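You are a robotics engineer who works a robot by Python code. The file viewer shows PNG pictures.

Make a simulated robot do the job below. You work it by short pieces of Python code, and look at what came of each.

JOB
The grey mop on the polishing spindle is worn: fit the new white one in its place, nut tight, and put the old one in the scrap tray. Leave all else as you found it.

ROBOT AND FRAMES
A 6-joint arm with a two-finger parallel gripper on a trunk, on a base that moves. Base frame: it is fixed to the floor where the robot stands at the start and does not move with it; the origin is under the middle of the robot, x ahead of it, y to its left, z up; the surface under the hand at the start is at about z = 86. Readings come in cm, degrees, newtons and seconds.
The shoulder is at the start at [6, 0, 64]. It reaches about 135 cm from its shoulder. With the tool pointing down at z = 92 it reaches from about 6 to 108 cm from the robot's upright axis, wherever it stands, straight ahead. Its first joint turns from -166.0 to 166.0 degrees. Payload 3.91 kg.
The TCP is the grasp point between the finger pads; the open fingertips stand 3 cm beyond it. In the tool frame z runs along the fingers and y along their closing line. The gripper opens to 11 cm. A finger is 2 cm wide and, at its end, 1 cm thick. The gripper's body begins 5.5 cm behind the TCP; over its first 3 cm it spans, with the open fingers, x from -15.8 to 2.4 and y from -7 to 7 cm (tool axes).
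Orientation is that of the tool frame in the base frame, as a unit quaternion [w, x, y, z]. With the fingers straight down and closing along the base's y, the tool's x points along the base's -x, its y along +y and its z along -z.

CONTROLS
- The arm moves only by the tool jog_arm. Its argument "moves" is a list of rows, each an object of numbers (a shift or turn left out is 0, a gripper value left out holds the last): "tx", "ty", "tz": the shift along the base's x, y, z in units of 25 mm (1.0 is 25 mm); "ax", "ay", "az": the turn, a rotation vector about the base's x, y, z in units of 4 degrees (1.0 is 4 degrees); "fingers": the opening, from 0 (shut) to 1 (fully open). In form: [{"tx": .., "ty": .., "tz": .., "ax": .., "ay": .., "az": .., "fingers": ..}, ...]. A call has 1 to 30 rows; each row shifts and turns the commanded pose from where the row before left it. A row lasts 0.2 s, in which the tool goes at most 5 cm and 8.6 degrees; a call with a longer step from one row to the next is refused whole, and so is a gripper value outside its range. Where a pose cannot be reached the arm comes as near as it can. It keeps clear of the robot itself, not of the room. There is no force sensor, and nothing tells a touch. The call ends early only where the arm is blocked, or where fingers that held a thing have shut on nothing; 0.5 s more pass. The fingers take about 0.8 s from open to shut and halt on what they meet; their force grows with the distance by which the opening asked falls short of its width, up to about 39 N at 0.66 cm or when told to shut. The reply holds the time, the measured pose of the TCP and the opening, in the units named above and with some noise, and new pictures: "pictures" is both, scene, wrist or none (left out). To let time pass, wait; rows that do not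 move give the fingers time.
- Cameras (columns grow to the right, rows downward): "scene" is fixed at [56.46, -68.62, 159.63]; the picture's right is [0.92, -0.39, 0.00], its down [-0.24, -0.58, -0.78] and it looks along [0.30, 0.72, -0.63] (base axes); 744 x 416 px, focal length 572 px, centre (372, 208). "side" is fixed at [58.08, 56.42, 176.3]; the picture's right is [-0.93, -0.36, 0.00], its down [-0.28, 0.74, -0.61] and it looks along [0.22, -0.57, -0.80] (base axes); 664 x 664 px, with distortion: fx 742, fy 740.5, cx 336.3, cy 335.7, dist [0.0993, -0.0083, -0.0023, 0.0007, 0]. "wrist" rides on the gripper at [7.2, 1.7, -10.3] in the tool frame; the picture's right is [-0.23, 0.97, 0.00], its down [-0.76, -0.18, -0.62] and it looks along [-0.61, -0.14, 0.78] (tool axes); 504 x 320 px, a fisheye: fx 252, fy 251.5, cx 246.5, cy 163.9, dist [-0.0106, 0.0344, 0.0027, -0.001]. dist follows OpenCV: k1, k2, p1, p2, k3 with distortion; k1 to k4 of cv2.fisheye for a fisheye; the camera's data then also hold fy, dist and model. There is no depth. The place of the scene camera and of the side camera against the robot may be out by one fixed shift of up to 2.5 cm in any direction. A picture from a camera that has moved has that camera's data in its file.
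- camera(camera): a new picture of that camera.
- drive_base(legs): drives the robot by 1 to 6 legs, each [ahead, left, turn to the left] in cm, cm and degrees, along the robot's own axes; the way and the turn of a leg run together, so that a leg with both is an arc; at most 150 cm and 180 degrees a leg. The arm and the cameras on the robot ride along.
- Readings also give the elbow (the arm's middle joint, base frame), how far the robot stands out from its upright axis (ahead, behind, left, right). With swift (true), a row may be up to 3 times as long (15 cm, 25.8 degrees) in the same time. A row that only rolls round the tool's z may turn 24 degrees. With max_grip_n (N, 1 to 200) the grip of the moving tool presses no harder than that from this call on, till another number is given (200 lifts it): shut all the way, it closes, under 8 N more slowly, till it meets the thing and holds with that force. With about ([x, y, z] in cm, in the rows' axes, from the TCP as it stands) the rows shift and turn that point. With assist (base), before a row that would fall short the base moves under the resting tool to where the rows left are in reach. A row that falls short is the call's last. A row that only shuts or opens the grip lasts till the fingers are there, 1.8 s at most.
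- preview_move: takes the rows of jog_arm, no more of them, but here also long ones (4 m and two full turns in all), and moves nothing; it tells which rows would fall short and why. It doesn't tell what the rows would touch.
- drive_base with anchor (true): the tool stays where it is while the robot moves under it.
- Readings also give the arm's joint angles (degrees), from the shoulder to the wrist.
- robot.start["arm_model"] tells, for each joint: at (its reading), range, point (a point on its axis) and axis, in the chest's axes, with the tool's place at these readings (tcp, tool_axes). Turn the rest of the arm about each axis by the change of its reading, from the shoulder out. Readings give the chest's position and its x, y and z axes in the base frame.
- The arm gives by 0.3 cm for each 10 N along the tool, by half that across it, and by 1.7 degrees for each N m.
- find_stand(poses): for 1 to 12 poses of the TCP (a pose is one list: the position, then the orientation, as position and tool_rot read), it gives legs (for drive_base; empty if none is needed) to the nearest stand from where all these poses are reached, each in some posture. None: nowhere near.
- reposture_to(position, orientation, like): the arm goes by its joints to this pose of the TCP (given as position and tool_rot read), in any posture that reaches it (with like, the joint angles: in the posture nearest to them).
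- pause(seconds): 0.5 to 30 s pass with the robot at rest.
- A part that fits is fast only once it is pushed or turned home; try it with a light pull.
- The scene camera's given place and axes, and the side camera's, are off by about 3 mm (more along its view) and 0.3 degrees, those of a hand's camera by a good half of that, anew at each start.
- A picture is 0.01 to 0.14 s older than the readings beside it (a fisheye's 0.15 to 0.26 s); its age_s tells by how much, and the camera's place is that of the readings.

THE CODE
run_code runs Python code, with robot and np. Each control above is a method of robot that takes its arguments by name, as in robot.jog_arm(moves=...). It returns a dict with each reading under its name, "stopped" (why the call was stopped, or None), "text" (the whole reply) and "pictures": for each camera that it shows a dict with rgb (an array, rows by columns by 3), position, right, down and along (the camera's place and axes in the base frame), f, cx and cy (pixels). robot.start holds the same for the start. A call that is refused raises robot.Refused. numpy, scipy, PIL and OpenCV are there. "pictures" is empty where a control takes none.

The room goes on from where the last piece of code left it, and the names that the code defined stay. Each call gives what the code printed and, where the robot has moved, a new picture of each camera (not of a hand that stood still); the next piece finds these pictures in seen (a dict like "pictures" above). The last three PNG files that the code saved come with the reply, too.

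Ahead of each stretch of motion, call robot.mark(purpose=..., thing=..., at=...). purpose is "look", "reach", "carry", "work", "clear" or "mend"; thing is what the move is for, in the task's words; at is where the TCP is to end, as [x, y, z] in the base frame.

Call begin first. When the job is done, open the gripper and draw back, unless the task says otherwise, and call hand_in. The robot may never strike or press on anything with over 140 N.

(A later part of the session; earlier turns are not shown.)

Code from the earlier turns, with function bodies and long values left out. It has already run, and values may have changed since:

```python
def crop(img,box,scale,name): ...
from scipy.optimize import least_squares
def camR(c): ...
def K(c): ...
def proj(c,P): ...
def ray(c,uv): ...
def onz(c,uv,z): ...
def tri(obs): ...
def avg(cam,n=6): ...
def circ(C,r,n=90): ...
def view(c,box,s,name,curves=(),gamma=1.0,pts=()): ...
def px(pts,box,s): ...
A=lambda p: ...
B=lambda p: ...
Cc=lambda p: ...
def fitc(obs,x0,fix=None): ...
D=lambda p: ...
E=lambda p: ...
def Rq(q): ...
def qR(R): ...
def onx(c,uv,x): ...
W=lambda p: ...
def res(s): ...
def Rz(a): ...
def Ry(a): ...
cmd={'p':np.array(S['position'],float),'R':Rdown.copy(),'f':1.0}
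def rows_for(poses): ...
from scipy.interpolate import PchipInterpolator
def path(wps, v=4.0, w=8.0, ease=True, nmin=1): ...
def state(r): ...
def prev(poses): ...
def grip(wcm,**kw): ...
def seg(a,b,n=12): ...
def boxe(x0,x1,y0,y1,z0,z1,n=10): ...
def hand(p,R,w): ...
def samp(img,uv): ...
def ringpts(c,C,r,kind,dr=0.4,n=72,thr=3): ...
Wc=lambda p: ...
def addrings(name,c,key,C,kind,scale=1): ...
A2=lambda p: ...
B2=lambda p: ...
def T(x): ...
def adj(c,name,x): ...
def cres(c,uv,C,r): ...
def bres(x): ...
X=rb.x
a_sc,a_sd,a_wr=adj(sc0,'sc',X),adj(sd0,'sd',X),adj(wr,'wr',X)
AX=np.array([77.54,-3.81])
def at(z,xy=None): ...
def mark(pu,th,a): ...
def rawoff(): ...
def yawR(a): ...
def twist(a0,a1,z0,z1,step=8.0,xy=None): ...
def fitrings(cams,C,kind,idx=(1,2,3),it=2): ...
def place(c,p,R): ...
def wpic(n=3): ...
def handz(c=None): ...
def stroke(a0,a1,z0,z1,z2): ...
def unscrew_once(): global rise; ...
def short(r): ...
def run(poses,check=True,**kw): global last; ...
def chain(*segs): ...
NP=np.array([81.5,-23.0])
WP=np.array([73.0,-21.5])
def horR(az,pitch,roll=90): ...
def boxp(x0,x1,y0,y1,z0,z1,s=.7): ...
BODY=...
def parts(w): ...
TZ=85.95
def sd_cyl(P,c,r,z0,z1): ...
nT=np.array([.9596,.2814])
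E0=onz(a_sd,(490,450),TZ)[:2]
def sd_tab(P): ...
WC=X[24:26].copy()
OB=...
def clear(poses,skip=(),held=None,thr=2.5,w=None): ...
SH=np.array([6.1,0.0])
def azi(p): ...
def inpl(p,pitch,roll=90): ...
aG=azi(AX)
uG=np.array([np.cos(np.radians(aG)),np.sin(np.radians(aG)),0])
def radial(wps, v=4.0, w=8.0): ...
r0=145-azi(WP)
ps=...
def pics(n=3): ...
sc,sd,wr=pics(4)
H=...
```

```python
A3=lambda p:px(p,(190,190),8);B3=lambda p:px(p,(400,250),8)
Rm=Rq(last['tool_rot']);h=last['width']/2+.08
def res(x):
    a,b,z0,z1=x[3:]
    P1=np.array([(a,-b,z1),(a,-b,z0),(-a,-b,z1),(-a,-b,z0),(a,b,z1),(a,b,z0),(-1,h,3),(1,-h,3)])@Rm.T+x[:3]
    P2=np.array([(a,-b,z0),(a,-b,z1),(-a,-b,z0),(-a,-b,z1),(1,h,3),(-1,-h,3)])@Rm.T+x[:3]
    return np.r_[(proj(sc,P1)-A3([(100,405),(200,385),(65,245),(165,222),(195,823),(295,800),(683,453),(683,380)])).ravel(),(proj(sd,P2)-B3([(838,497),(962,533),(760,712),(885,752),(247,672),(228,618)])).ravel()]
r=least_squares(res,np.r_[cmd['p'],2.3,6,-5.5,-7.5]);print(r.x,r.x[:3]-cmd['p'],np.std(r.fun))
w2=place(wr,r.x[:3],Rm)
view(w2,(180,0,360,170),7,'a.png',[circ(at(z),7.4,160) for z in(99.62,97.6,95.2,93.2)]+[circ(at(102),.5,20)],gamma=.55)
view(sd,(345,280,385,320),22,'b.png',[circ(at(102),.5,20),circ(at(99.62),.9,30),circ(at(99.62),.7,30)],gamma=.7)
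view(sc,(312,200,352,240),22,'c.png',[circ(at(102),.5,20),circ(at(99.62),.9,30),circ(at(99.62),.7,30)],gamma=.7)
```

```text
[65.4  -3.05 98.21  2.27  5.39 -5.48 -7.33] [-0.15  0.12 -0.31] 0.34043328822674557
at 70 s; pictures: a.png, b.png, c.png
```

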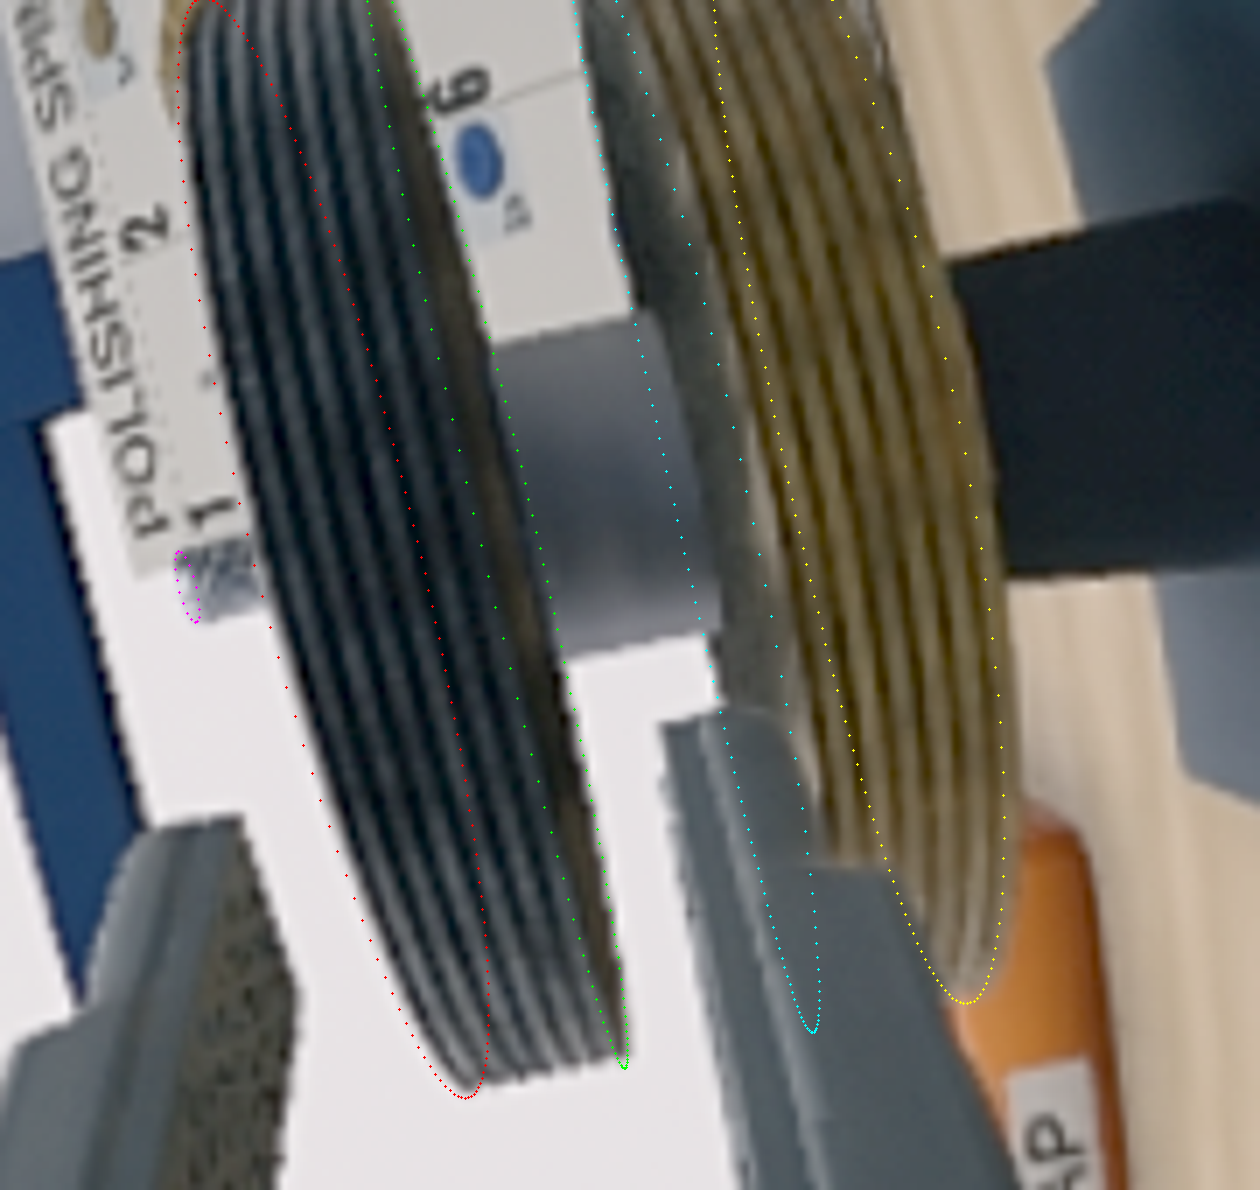

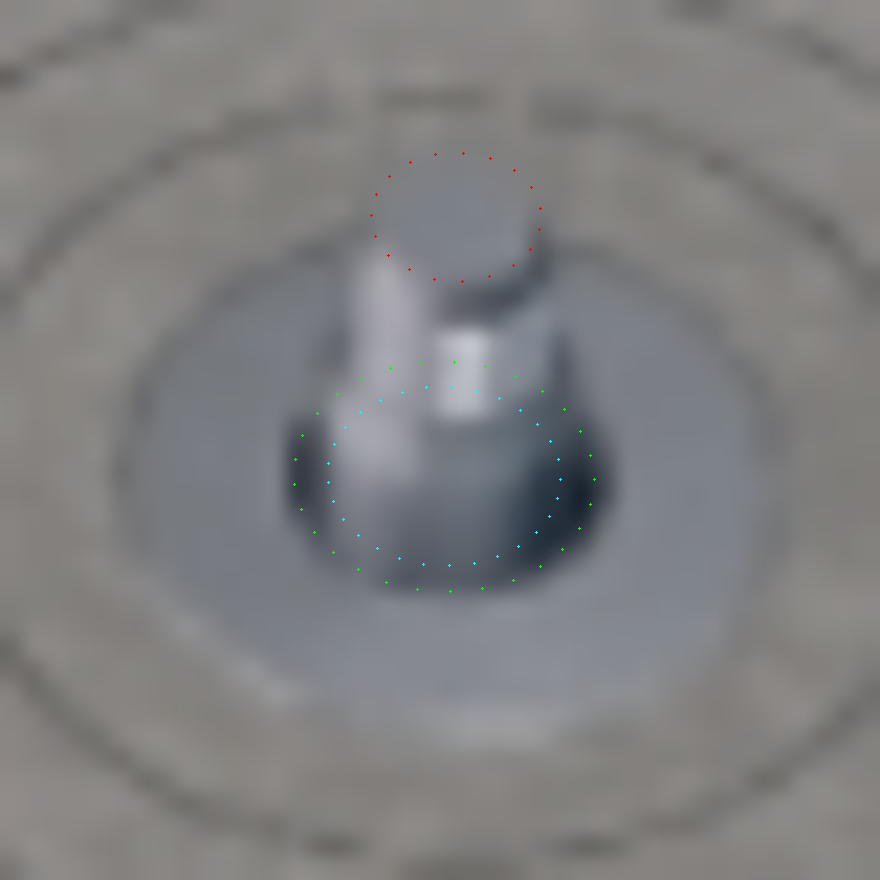

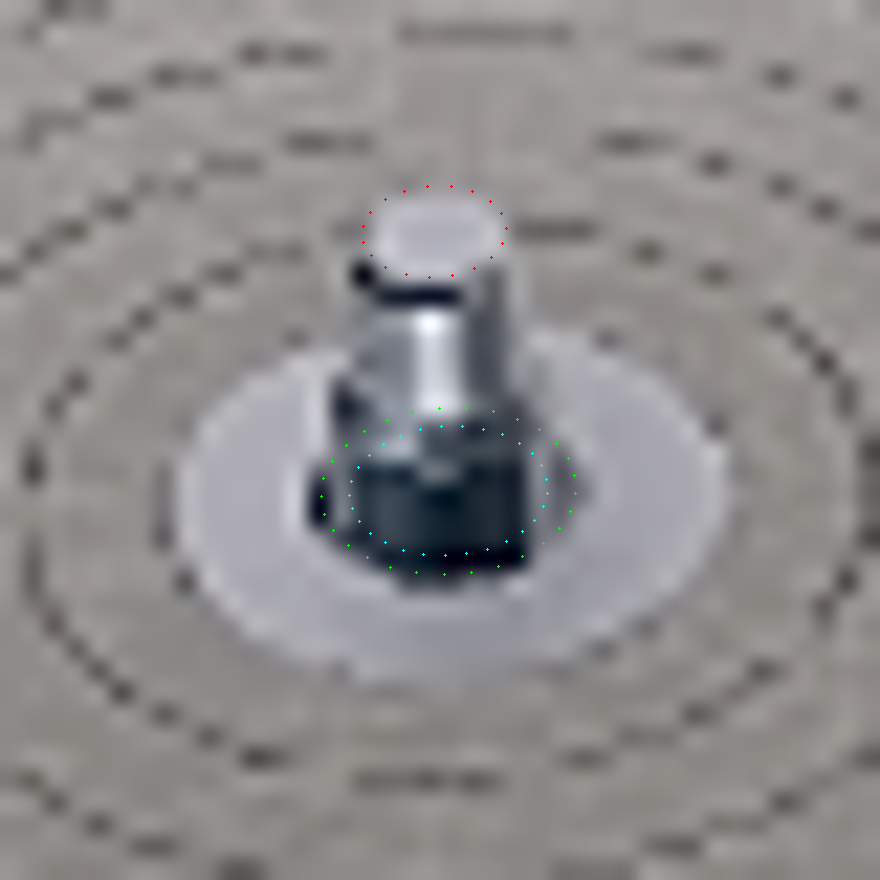

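```python
offH=r.x[:3]-cmd['p']; dRH=Rm@cmd['R'].T
cmd['p']=r.x[:3].copy(); cmd['R']=Rm.copy()
BODY['rail']=boxp(-2.4,2.4,-5.5,5.5,-10.5,-5.5)
G=at(98.58)-7.6*uG
run(path([(at(98.58)-10.9*uG,horR(aG,0),None),(G,None,None)],v=1.2)+[(G,horR(aG,0),None)])
wr=wpic(); view(wr,(180,20,360,210),5,'a.png',[circ(at(z),7.4,160) for z in(99.57,97.6,95.15)],gamma=.55)
grip(0)
sc,sd,wr=pics(4); V4=(sc,sd,wr,last,dict(cmd))
view(wr,(180,20,360,210),5,'b.png',[circ(at(z),7.4,160) for z in(99.57,97.6,95.15)],gamma=.55)
print(fitrings([sc,sd],at(99.6),'dark'))
```

```text
t 71.6 pos [69.79, -3.52, 98.69] err [-0.16 -0.11  0.11] rot err [-0.28  0.06  0.02] w 3.35 j [3.1, -10.3, 0.0, 131.4, 0.0, -31.1, -90.3] stop None
t 72.1 pos [69.8, -3.5, 98.7] err [-0.15 -0.09  0.12] rot err [-0.4   0.07 -0.1 ] w 2.19 j [3.1, -10.3, 0.0, 131.3, 0.2, -31.1, -90.4] stop None
(array([77.52, -3.84, 99.61]), 387, np.float64(0.1188546052310713))
at 72 s; pictures: scene, wrist, side, a.png, b.png
```

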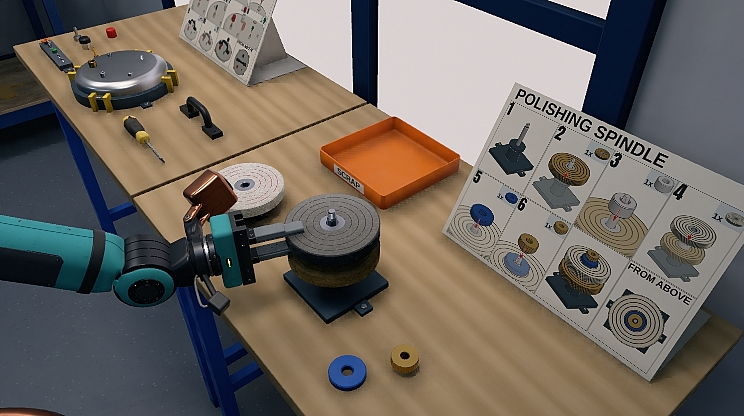

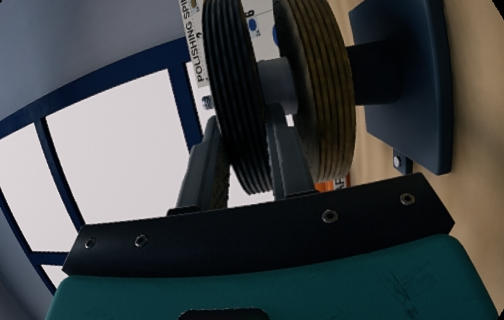

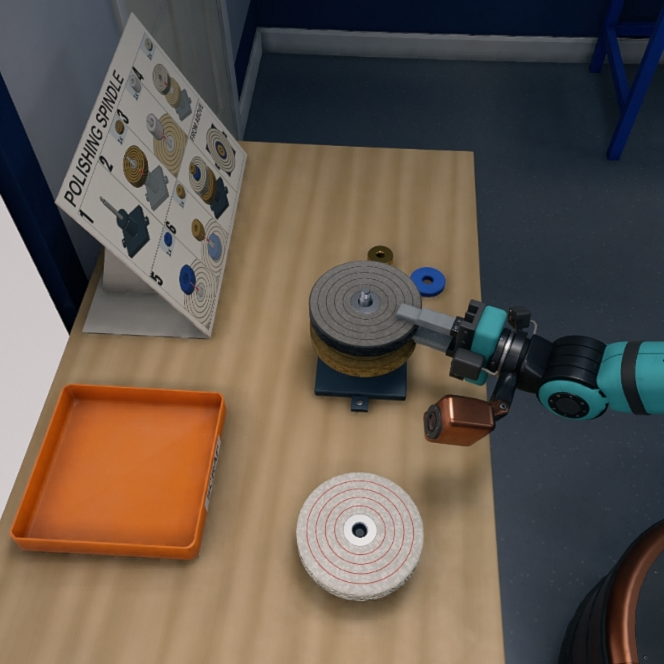

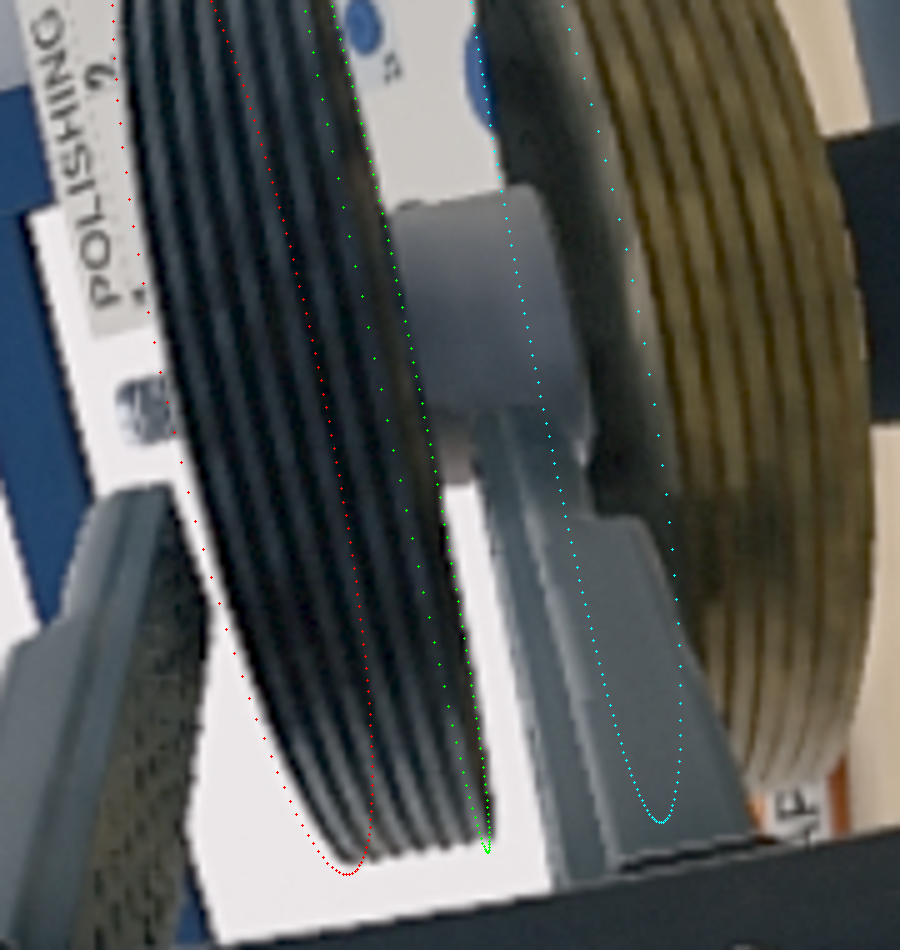

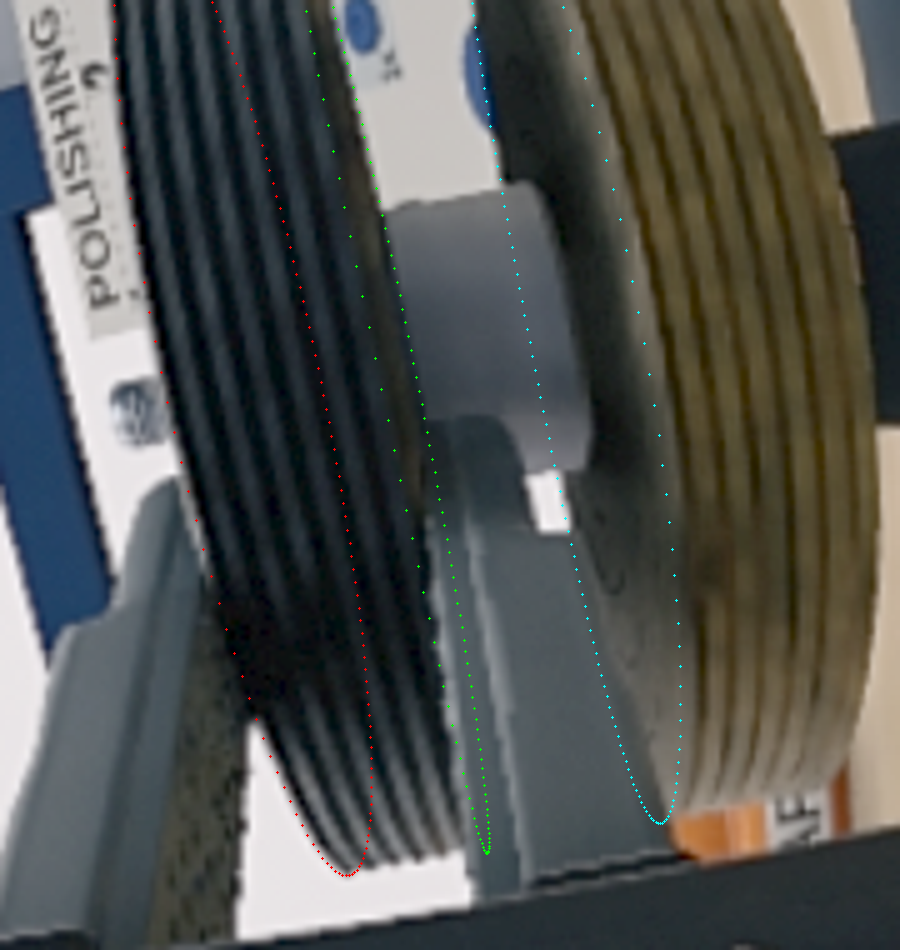

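```python
mark('carry','grey mop',G+[0,0,6])
run(path([(G+[0,0,6],None,None)],v=.8))
sc,sd,wr=pics(4); V5=(sc,sd,wr,last,dict(cmd))
view(wr,(140,0,440,210),4,'a.png',gamma=.55)
print(fitrings([sc,sd],at(105.55),'dark'))
view(a_sc,(310,105,470,220),7,'b.png',gamma=.8)
Et=lambda p:onz(a_sd,E(p),89.7)
print('rim lines',Et([(290,98),(870,131)]),Et([(890,155),(778,730)]),Et([(750,752),(70,714)]),Et([(48,690),(256,115)]))
print('floor',onz(a_sd,E([(305,160),(878,190),(118,705)]),86.2))
```

```text
t 74.3 pos [69.94, -3.31, 104.75] err [-0.01  0.1   0.17] rot err [-0.33  0.47 -0.04] w 2.19 j [3.1, -12.8, 0.0, 126.6, 0.1, -23.6, -90.4] stop None
(array([ 77.6 ,  -3.82, 105.49]), 387, np.float64(0.1228418666002358))
rim lines [[112.43  16.24  89.7 ]
 [ 93.48  10.61  89.7 ]] [[92.42 11.25 89.7 ]
 [86.63 30.49 89.7 ]] [[ 87.09  31.36  89.7 ]
 [106.24  37.03  89.7 ]] [[107.28  36.62  89.7 ]
 [113.1   17.23  89.7 ]]
floor [[112.71  16.65  86.2 ]
 [ 93.56  10.84  86.2 ]
 [107.01  35.51  86.2 ]]
at 74 s; pictures: scene, wrist, side, a.png, b.png
```

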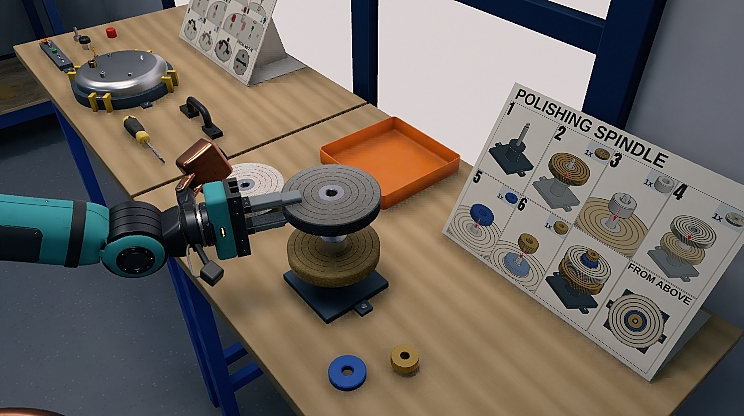

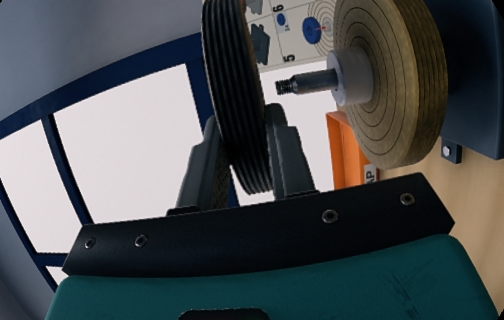

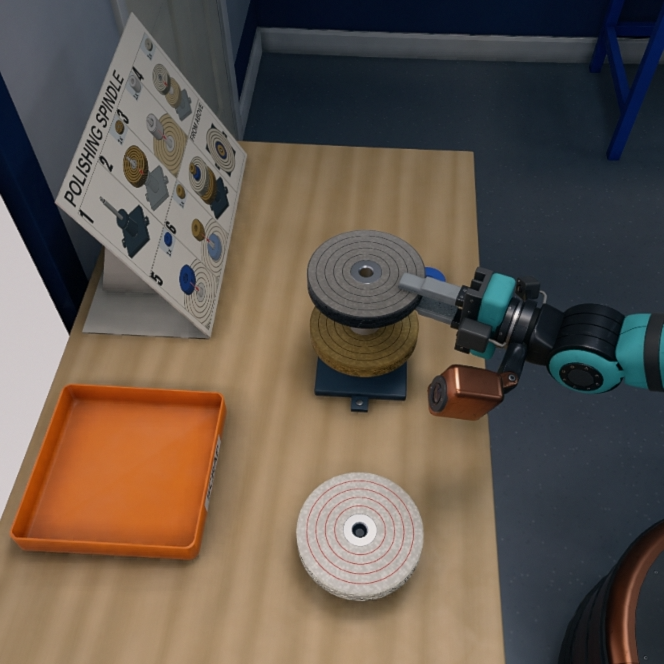

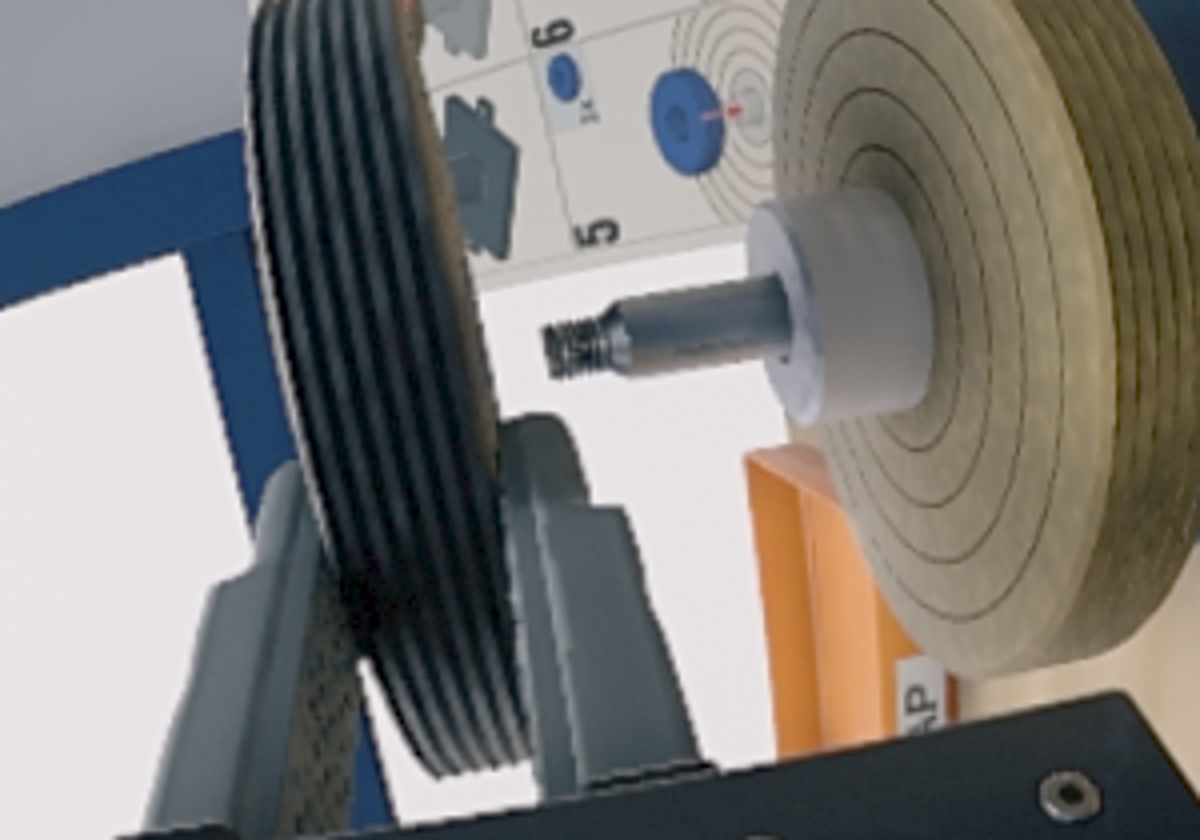

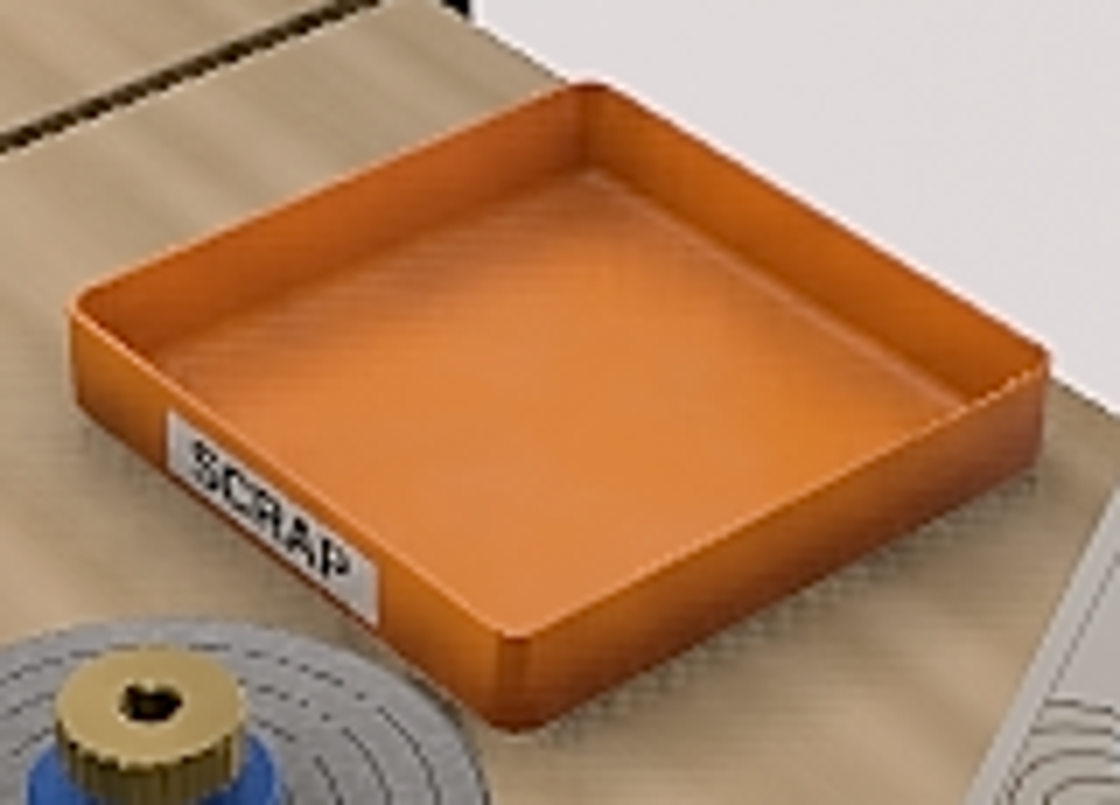

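```python
TC=np.array([99.85,23.85]); tu=np.array([np.cos(np.radians(16.6)),np.sin(np.radians(16.6))]); tv=np.array([-tu[1],tu[0]]); FZ=86.25
def sd_tray(P):
    q=np.maximum(abs((P[:,:2]-TC)@tu),abs((P[:,:2]-TC)@tv)); a=abs(q-10.75)-.2; b=P[:,2]-89.7
    return np.minimum(np.maximum(a,b),0)+np.hypot(np.maximum(a,0),np.maximum(b,0))
OB['tray']=sd_tray; grey_ob=OB.pop('grey'); OB['spacer']=lambda P:sd_cyl(P,AX,2.3,95,97.45)
t=np.linspace(0,2*np.pi,60)
MOP=np.vstack([np.c_[r_*np.cos(t),0*t+y,7.6+r_*np.sin(t)] for r_ in(7.45,6.5,5.5,4.5,3.5,2.5,1.5) for y in(-1.0,1.2)])
aT=azi(TC); uT=np.array([np.cos(np.radians(aT)),np.sin(np.radians(aT)),0]); ez=np.array([0,0,1.])
Fp=at(FZ,TC)+8.5*uT
def lay(phi,th,d,w):
    R=horR(aT,th); c=Fp+14.9*(-np.cos(np.radians(phi))*uT+np.sin(np.radians(phi))*ez)
    return c-R@np.array([0,w/2,3-d]),R,w
L0=lay(32,32,2.85,2.2); print(L0[0])
ps=radial([(cmd['p'],0,90,0),((71.5,7,105),0,90,0),((82,18,103.5),14,90,0),(L0[0]+[0,0,4.5]-1.2*uT,31,90,0),(L0[0]+[0,0,1.2],32,90,0)],v=3.2,w=6)
clear(ps,held=MOP,w=2.2);prev(ps)
LL=[lay(*a) for a in[(28.5,32,2.85,4),(22,40,2.4,5),(15,49,1.8,5.8),(9,55,1.2,6),(5.5,57,.7,6)]]
clear([(a,b,c/11) for a,b,c in LL])
for l in LL: print(l[0])
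```

```text
[96.28 22.94 95.16]
15 rows {('held', 'pin'): (1.51, 0), ('held', 'tray'): (0.94, 14), ('held', 'table'): (1.42, 14)}
every row is in reach
5 rows {('fing', 'table'): (0.6, 4), ('fing', 'tray'): (0.91, 4)}
[96.3  22.95 95.14]
[95.81 22.82 94.13]
[95.5  22.74 92.91]
[95.21 22.67 91.78]
[94.94 22.6  91.24]
at 74 s; pictures: scene, wrist, side
```

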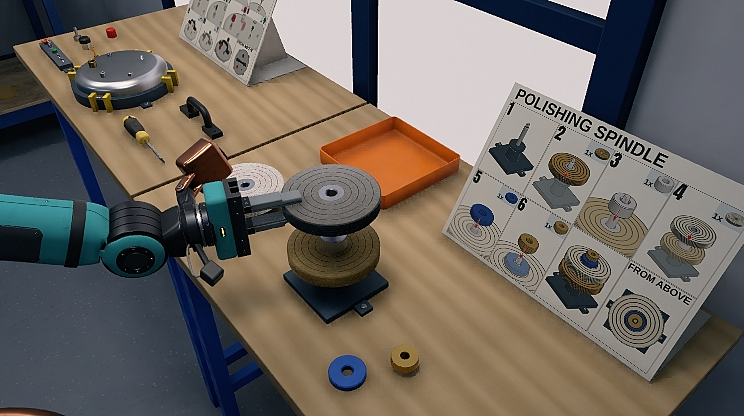

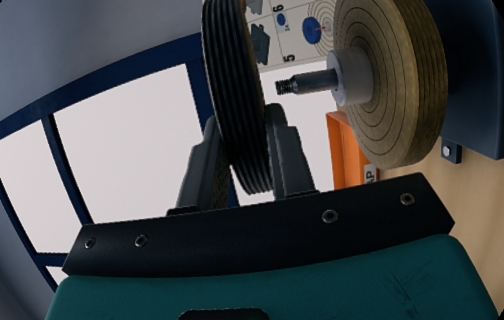

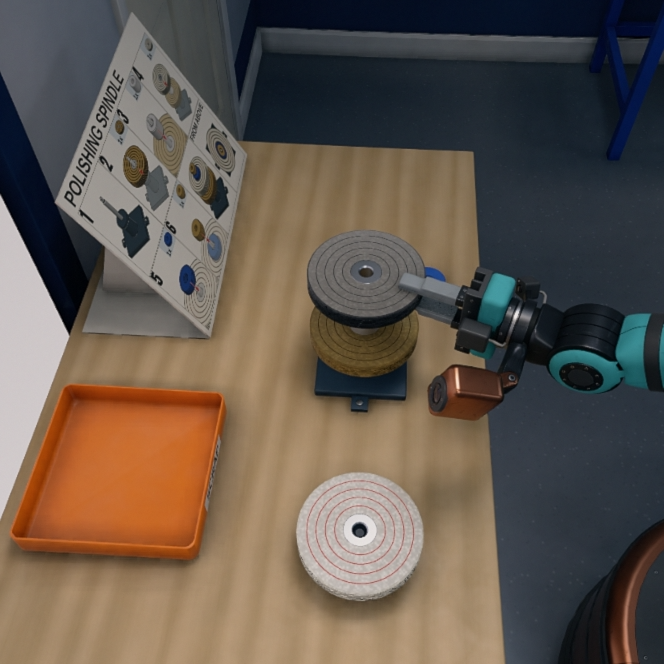

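```python
mark('carry','grey mop',L0[0])
ps=radial([(cmd['p'],0,90,0),((71.5,7,105.5),0,90,0),((82,18,104),14,90,0),(L0[0]+[0,0,4.5]-1.5*uT,31,90,0),(L0[0]+[0,0,1.2]-.3*uT,32,90,0)],v=3.0,w=6)
run(ps)
sc,sd,wr=pics(4)
def mopcurves(p,R,c=(0,.1,7.6)):
    return [(np.c_[7.45*np.cos(t),0*t+y,7.45*np.sin(t)]+c)@R.T+p for y in(-1.1,1.1)]
def reframe(c,R):
    # camera in a frame turned so that the held mop lies level
    Q=horR(0,0)@R.T; c=dict(c)
    for k in('position','right','down','along'): c[k]=Q@c[k]
    return c,Q
def heldmop(cams,kind,c=(0,-1.0,7.6),R=None,idx=(1,2,3)):
    R=cmd['R'] if R is None else R
    cs=[reframe(k,R) for k in cams]; Q=cs[0][1]; C0=cmd['p']+R@np.array(c)
    C,n,e=fitrings([k[0] for k in cs],Q@C0,kind,idx=idx,it=4); return Q.T@C,Q.T@C-C0,n,e
print(heldmop([sc,sd],'dark'))
M=mopcurves(cmd['p'],cmd['R'])
view(sc,(290,80,480,220),6,'a.png',M,gamma=.7); view(sd,(0,360,280,600),4,'b.png',M,gamma=.7); view(wr,(100,0,440,220),3.5,'c.png',M,gamma=.6)
```

```text
t 78.7 pos [96.0, 22.57, 96.56] err [ 0.01 -0.3   0.2 ] rot err [0.04 0.05 0.05] w 2.19 j [-14.1, 16.5, 0.0, 90.7, 0.7, 14.6, -90.9] stop None
(array([102.94,  24.26,  93.27]), array([ 0.19, -0.33,  0.09]), 260, np.float64(0.13666640004064617))
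at 79 s; pictures: scene, wrist, side, a.png, b.png, c.png
```

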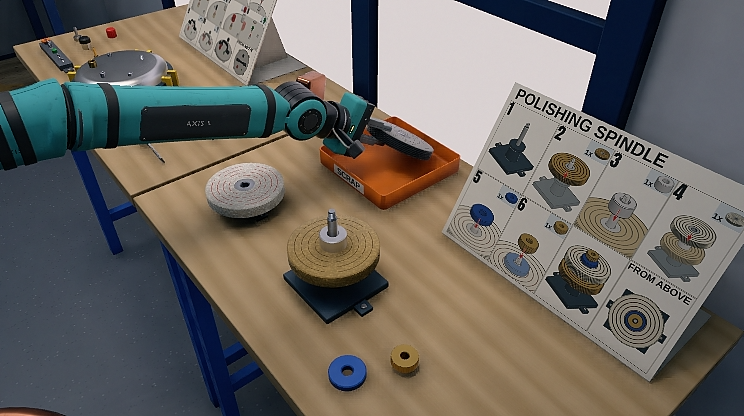

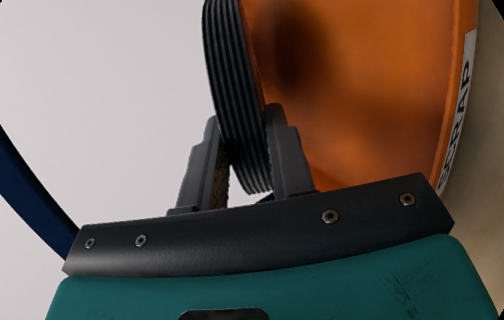

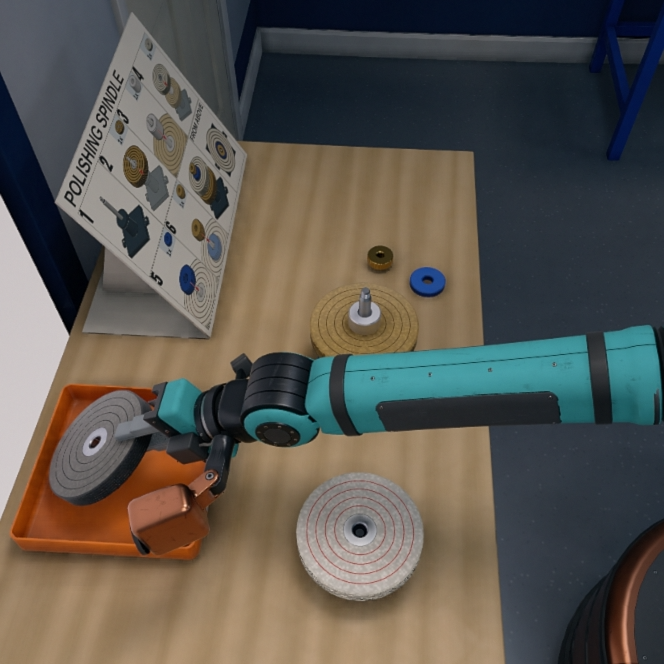

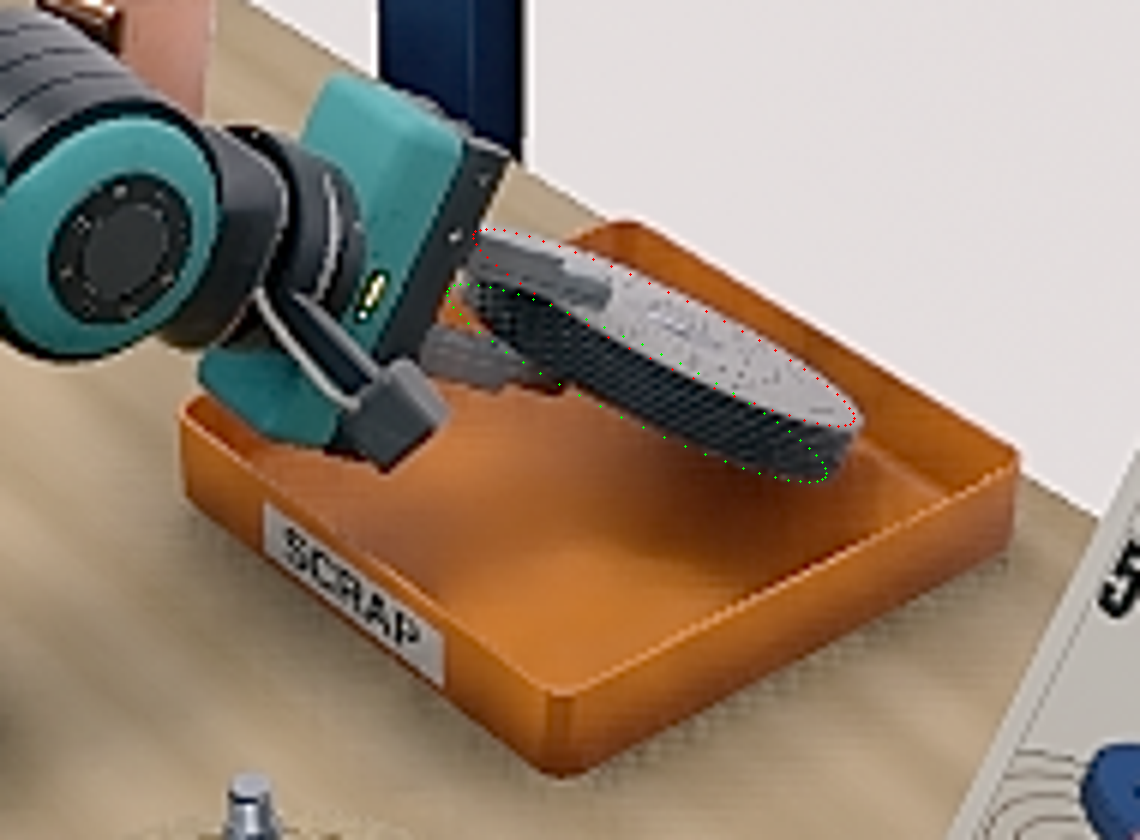

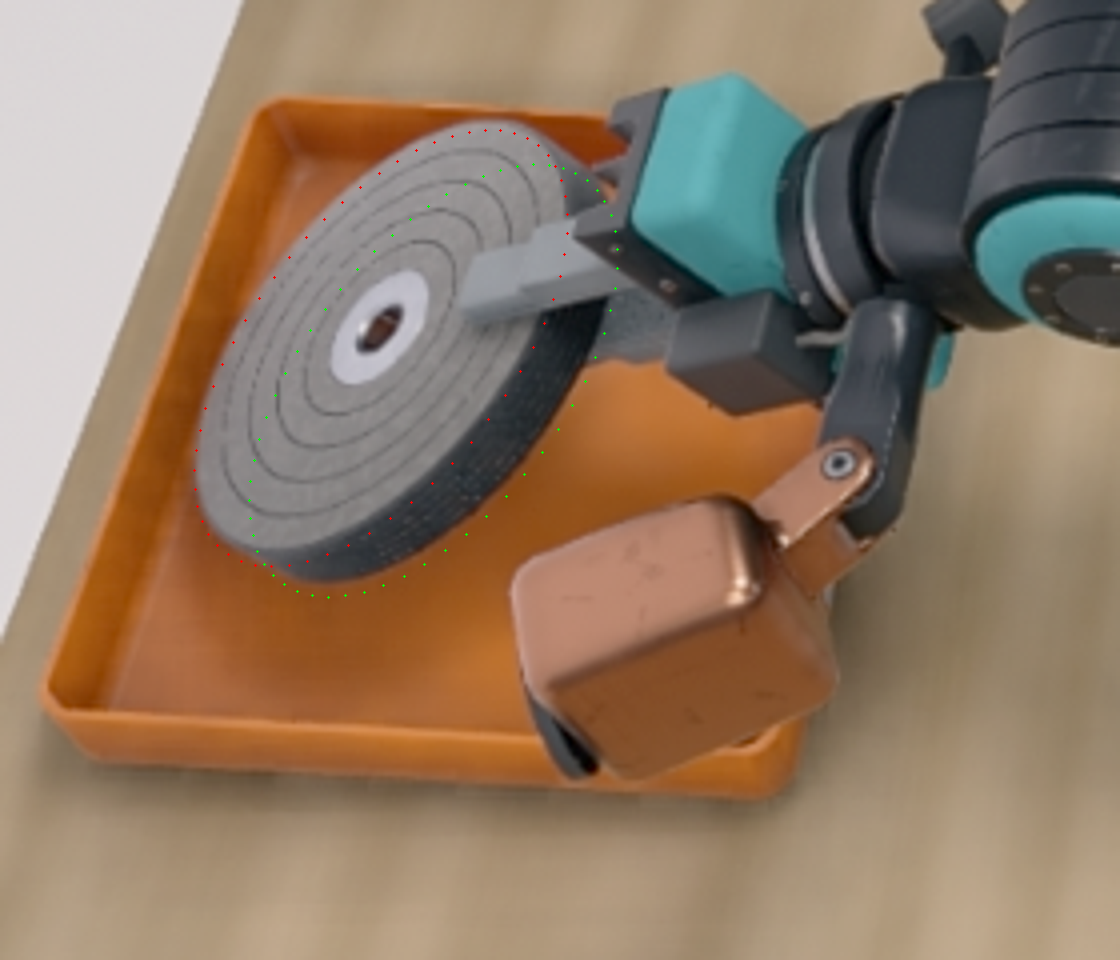

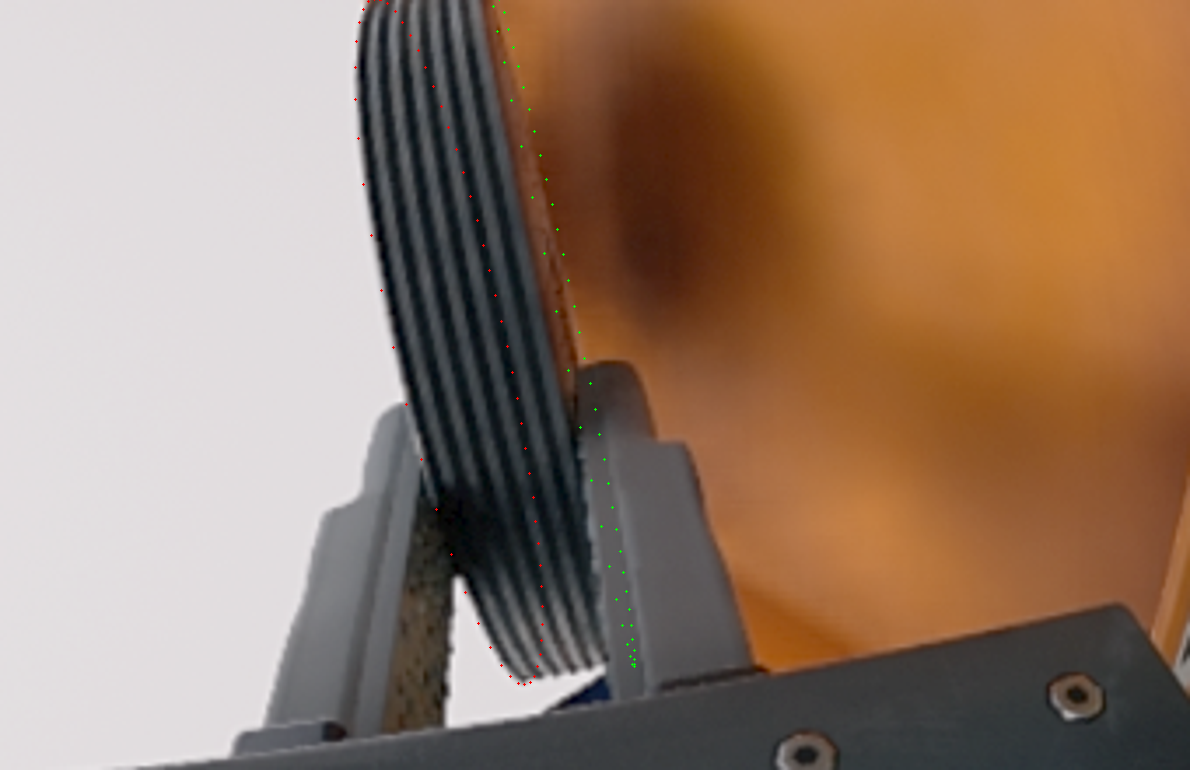

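```python
Fp=at(FZ-.1,TC)+8.3*uT
L0=lay(32,32,2.85,2.0)
LL=[lay(*a) for a in[(28.5,33,2.85,3.8),(22,40,2.4,5),(15,49,1.8,5.8),(9,55,1.2,6)]]
mark('carry','grey mop',LL[-1][0])
ps=path([(L0[0],L0[1],None)],v=.6)
ps+=[(L0[0],L0[1],2.7/11)]
sv=dict(cmd);cmd.update(p=L0[0],R=L0[1],f=2.7/11)
ps+=path(LL,v=.7,w=2.6);cmd.update(sv)
run(ps)
sc,sd,wr=pics(3)
view(sc,(290,80,480,220),6,'a.png',gamma=.7); view(sd,(0,360,280,600),4,'b.png',gamma=.7); view(wr,(100,0,440,220),3.5,'c.png',gamma=.6)
```

```text
t 82.5 pos [94.99, 22.52, 91.85] err [-0.02 -0.1   0.17] rot err [-0.05  0.06  0.2 ] w 5.85 j [-14.2, 20.7, 0.0, 83.2, 0.3, 40.8, -90.5] stop None
at 83 s; pictures: scene, wrist, side, a.png, b.png, c.png
```

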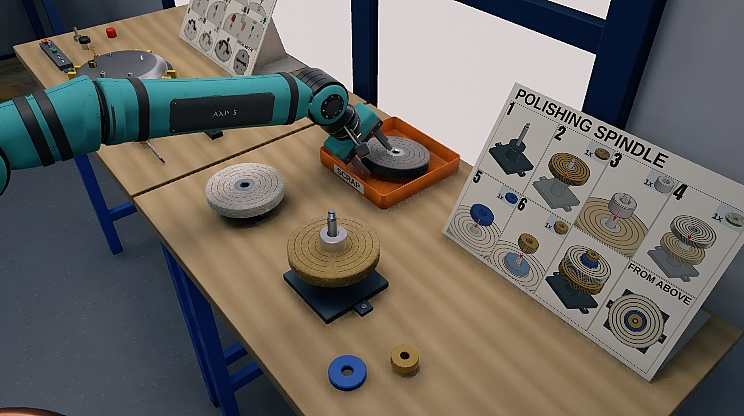

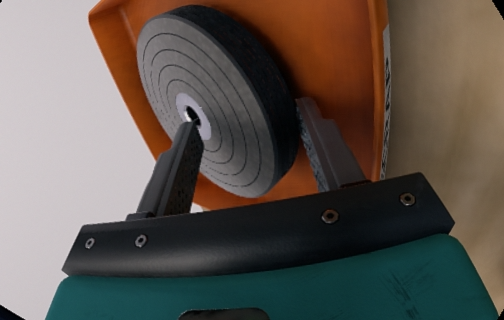

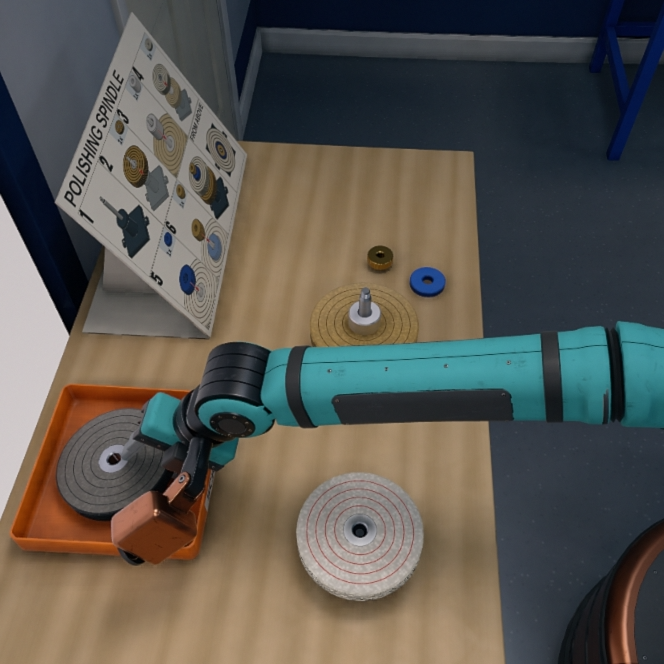

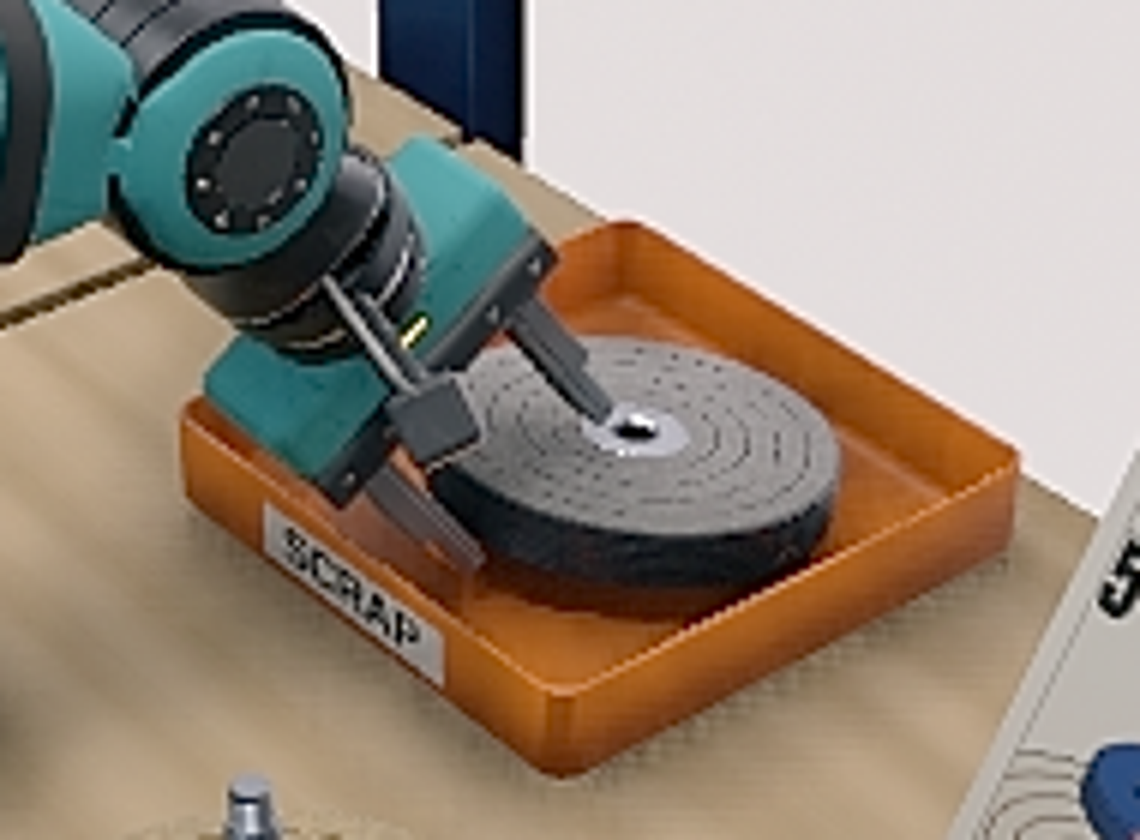

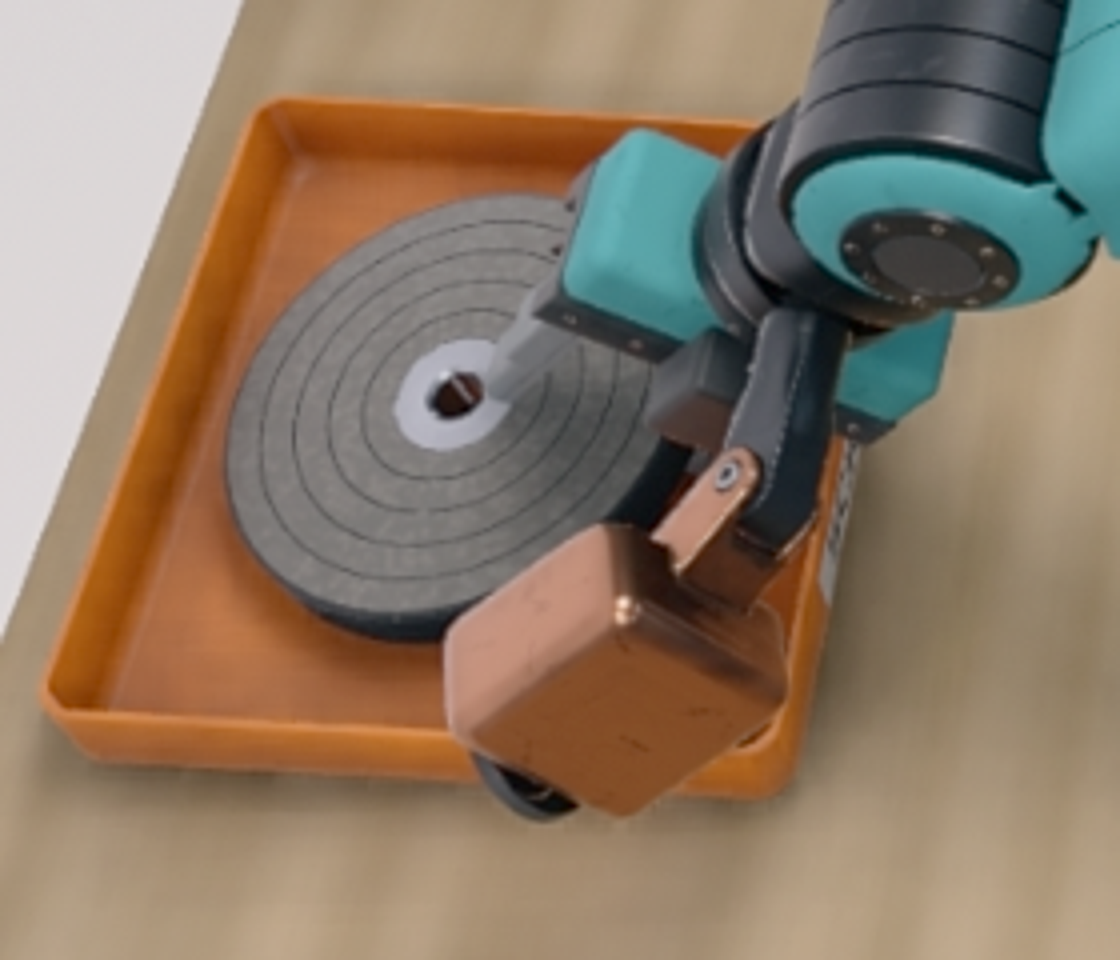

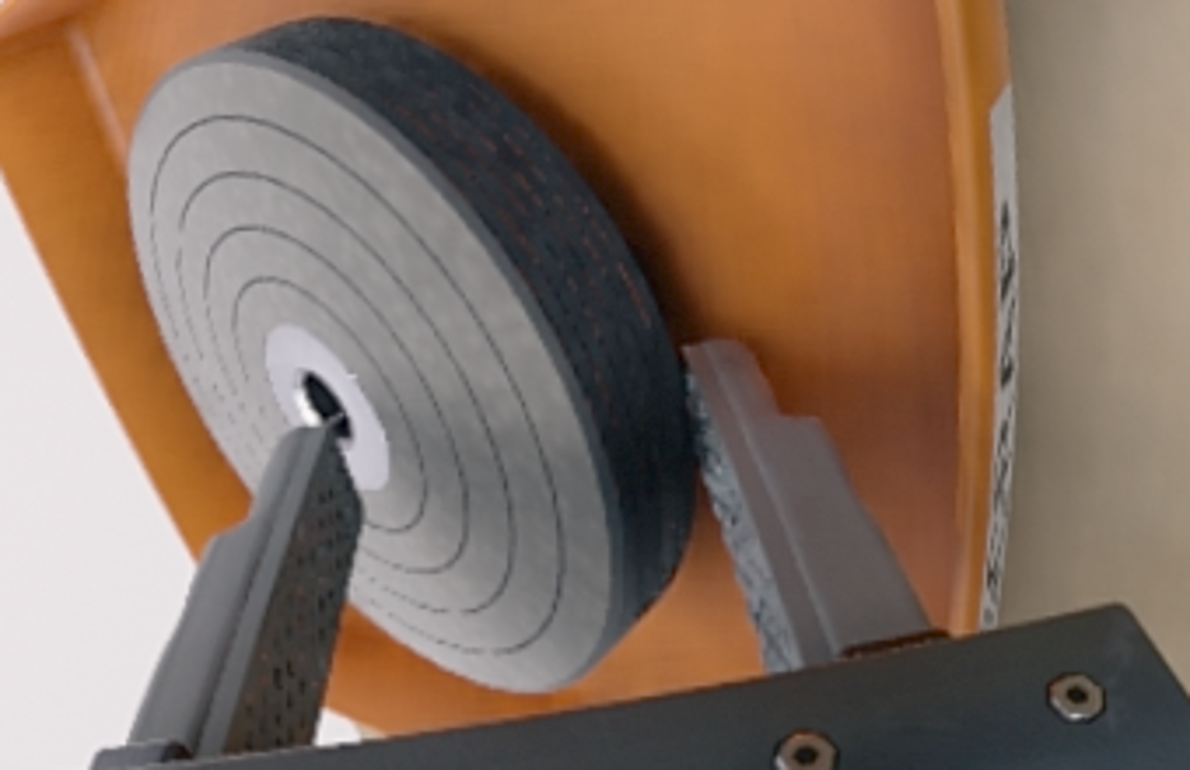

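```python
l1=lay(5.3,60,.6,6); l2=lay(3.2,68,0,6); l2=(l2[0]-.9*uT,l2[1],6)
ps=path([l1,l2],v=.5,w=2.6); clear(ps)
mark('clear','grey mop',l2[0])
run(ps+[(l2[0],l2[1],None)])
sc,sd,wr=pics(3)
view(sc,(290,80,480,220),6,'a.png',gamma=.7); view(wr,(100,0,440,220),3.5,'c.png',gamma=.6)
```

```text
6 rows {('fing', 'table'): (0.54, 2), ('fing', 'tray'): (0.34, 5)}
t 84.6 pos [94.12, 22.21, 90.94] err [-0.09 -0.21  0.05] rot err [-0.16 -0.05  0.18] w 5.86 j [-14.2, 23.8, 0.0, 77.1, 0.0, 56.8, -90.4] stop None
at 85 s; pictures: scene, wrist, side, a.png, c.png
```

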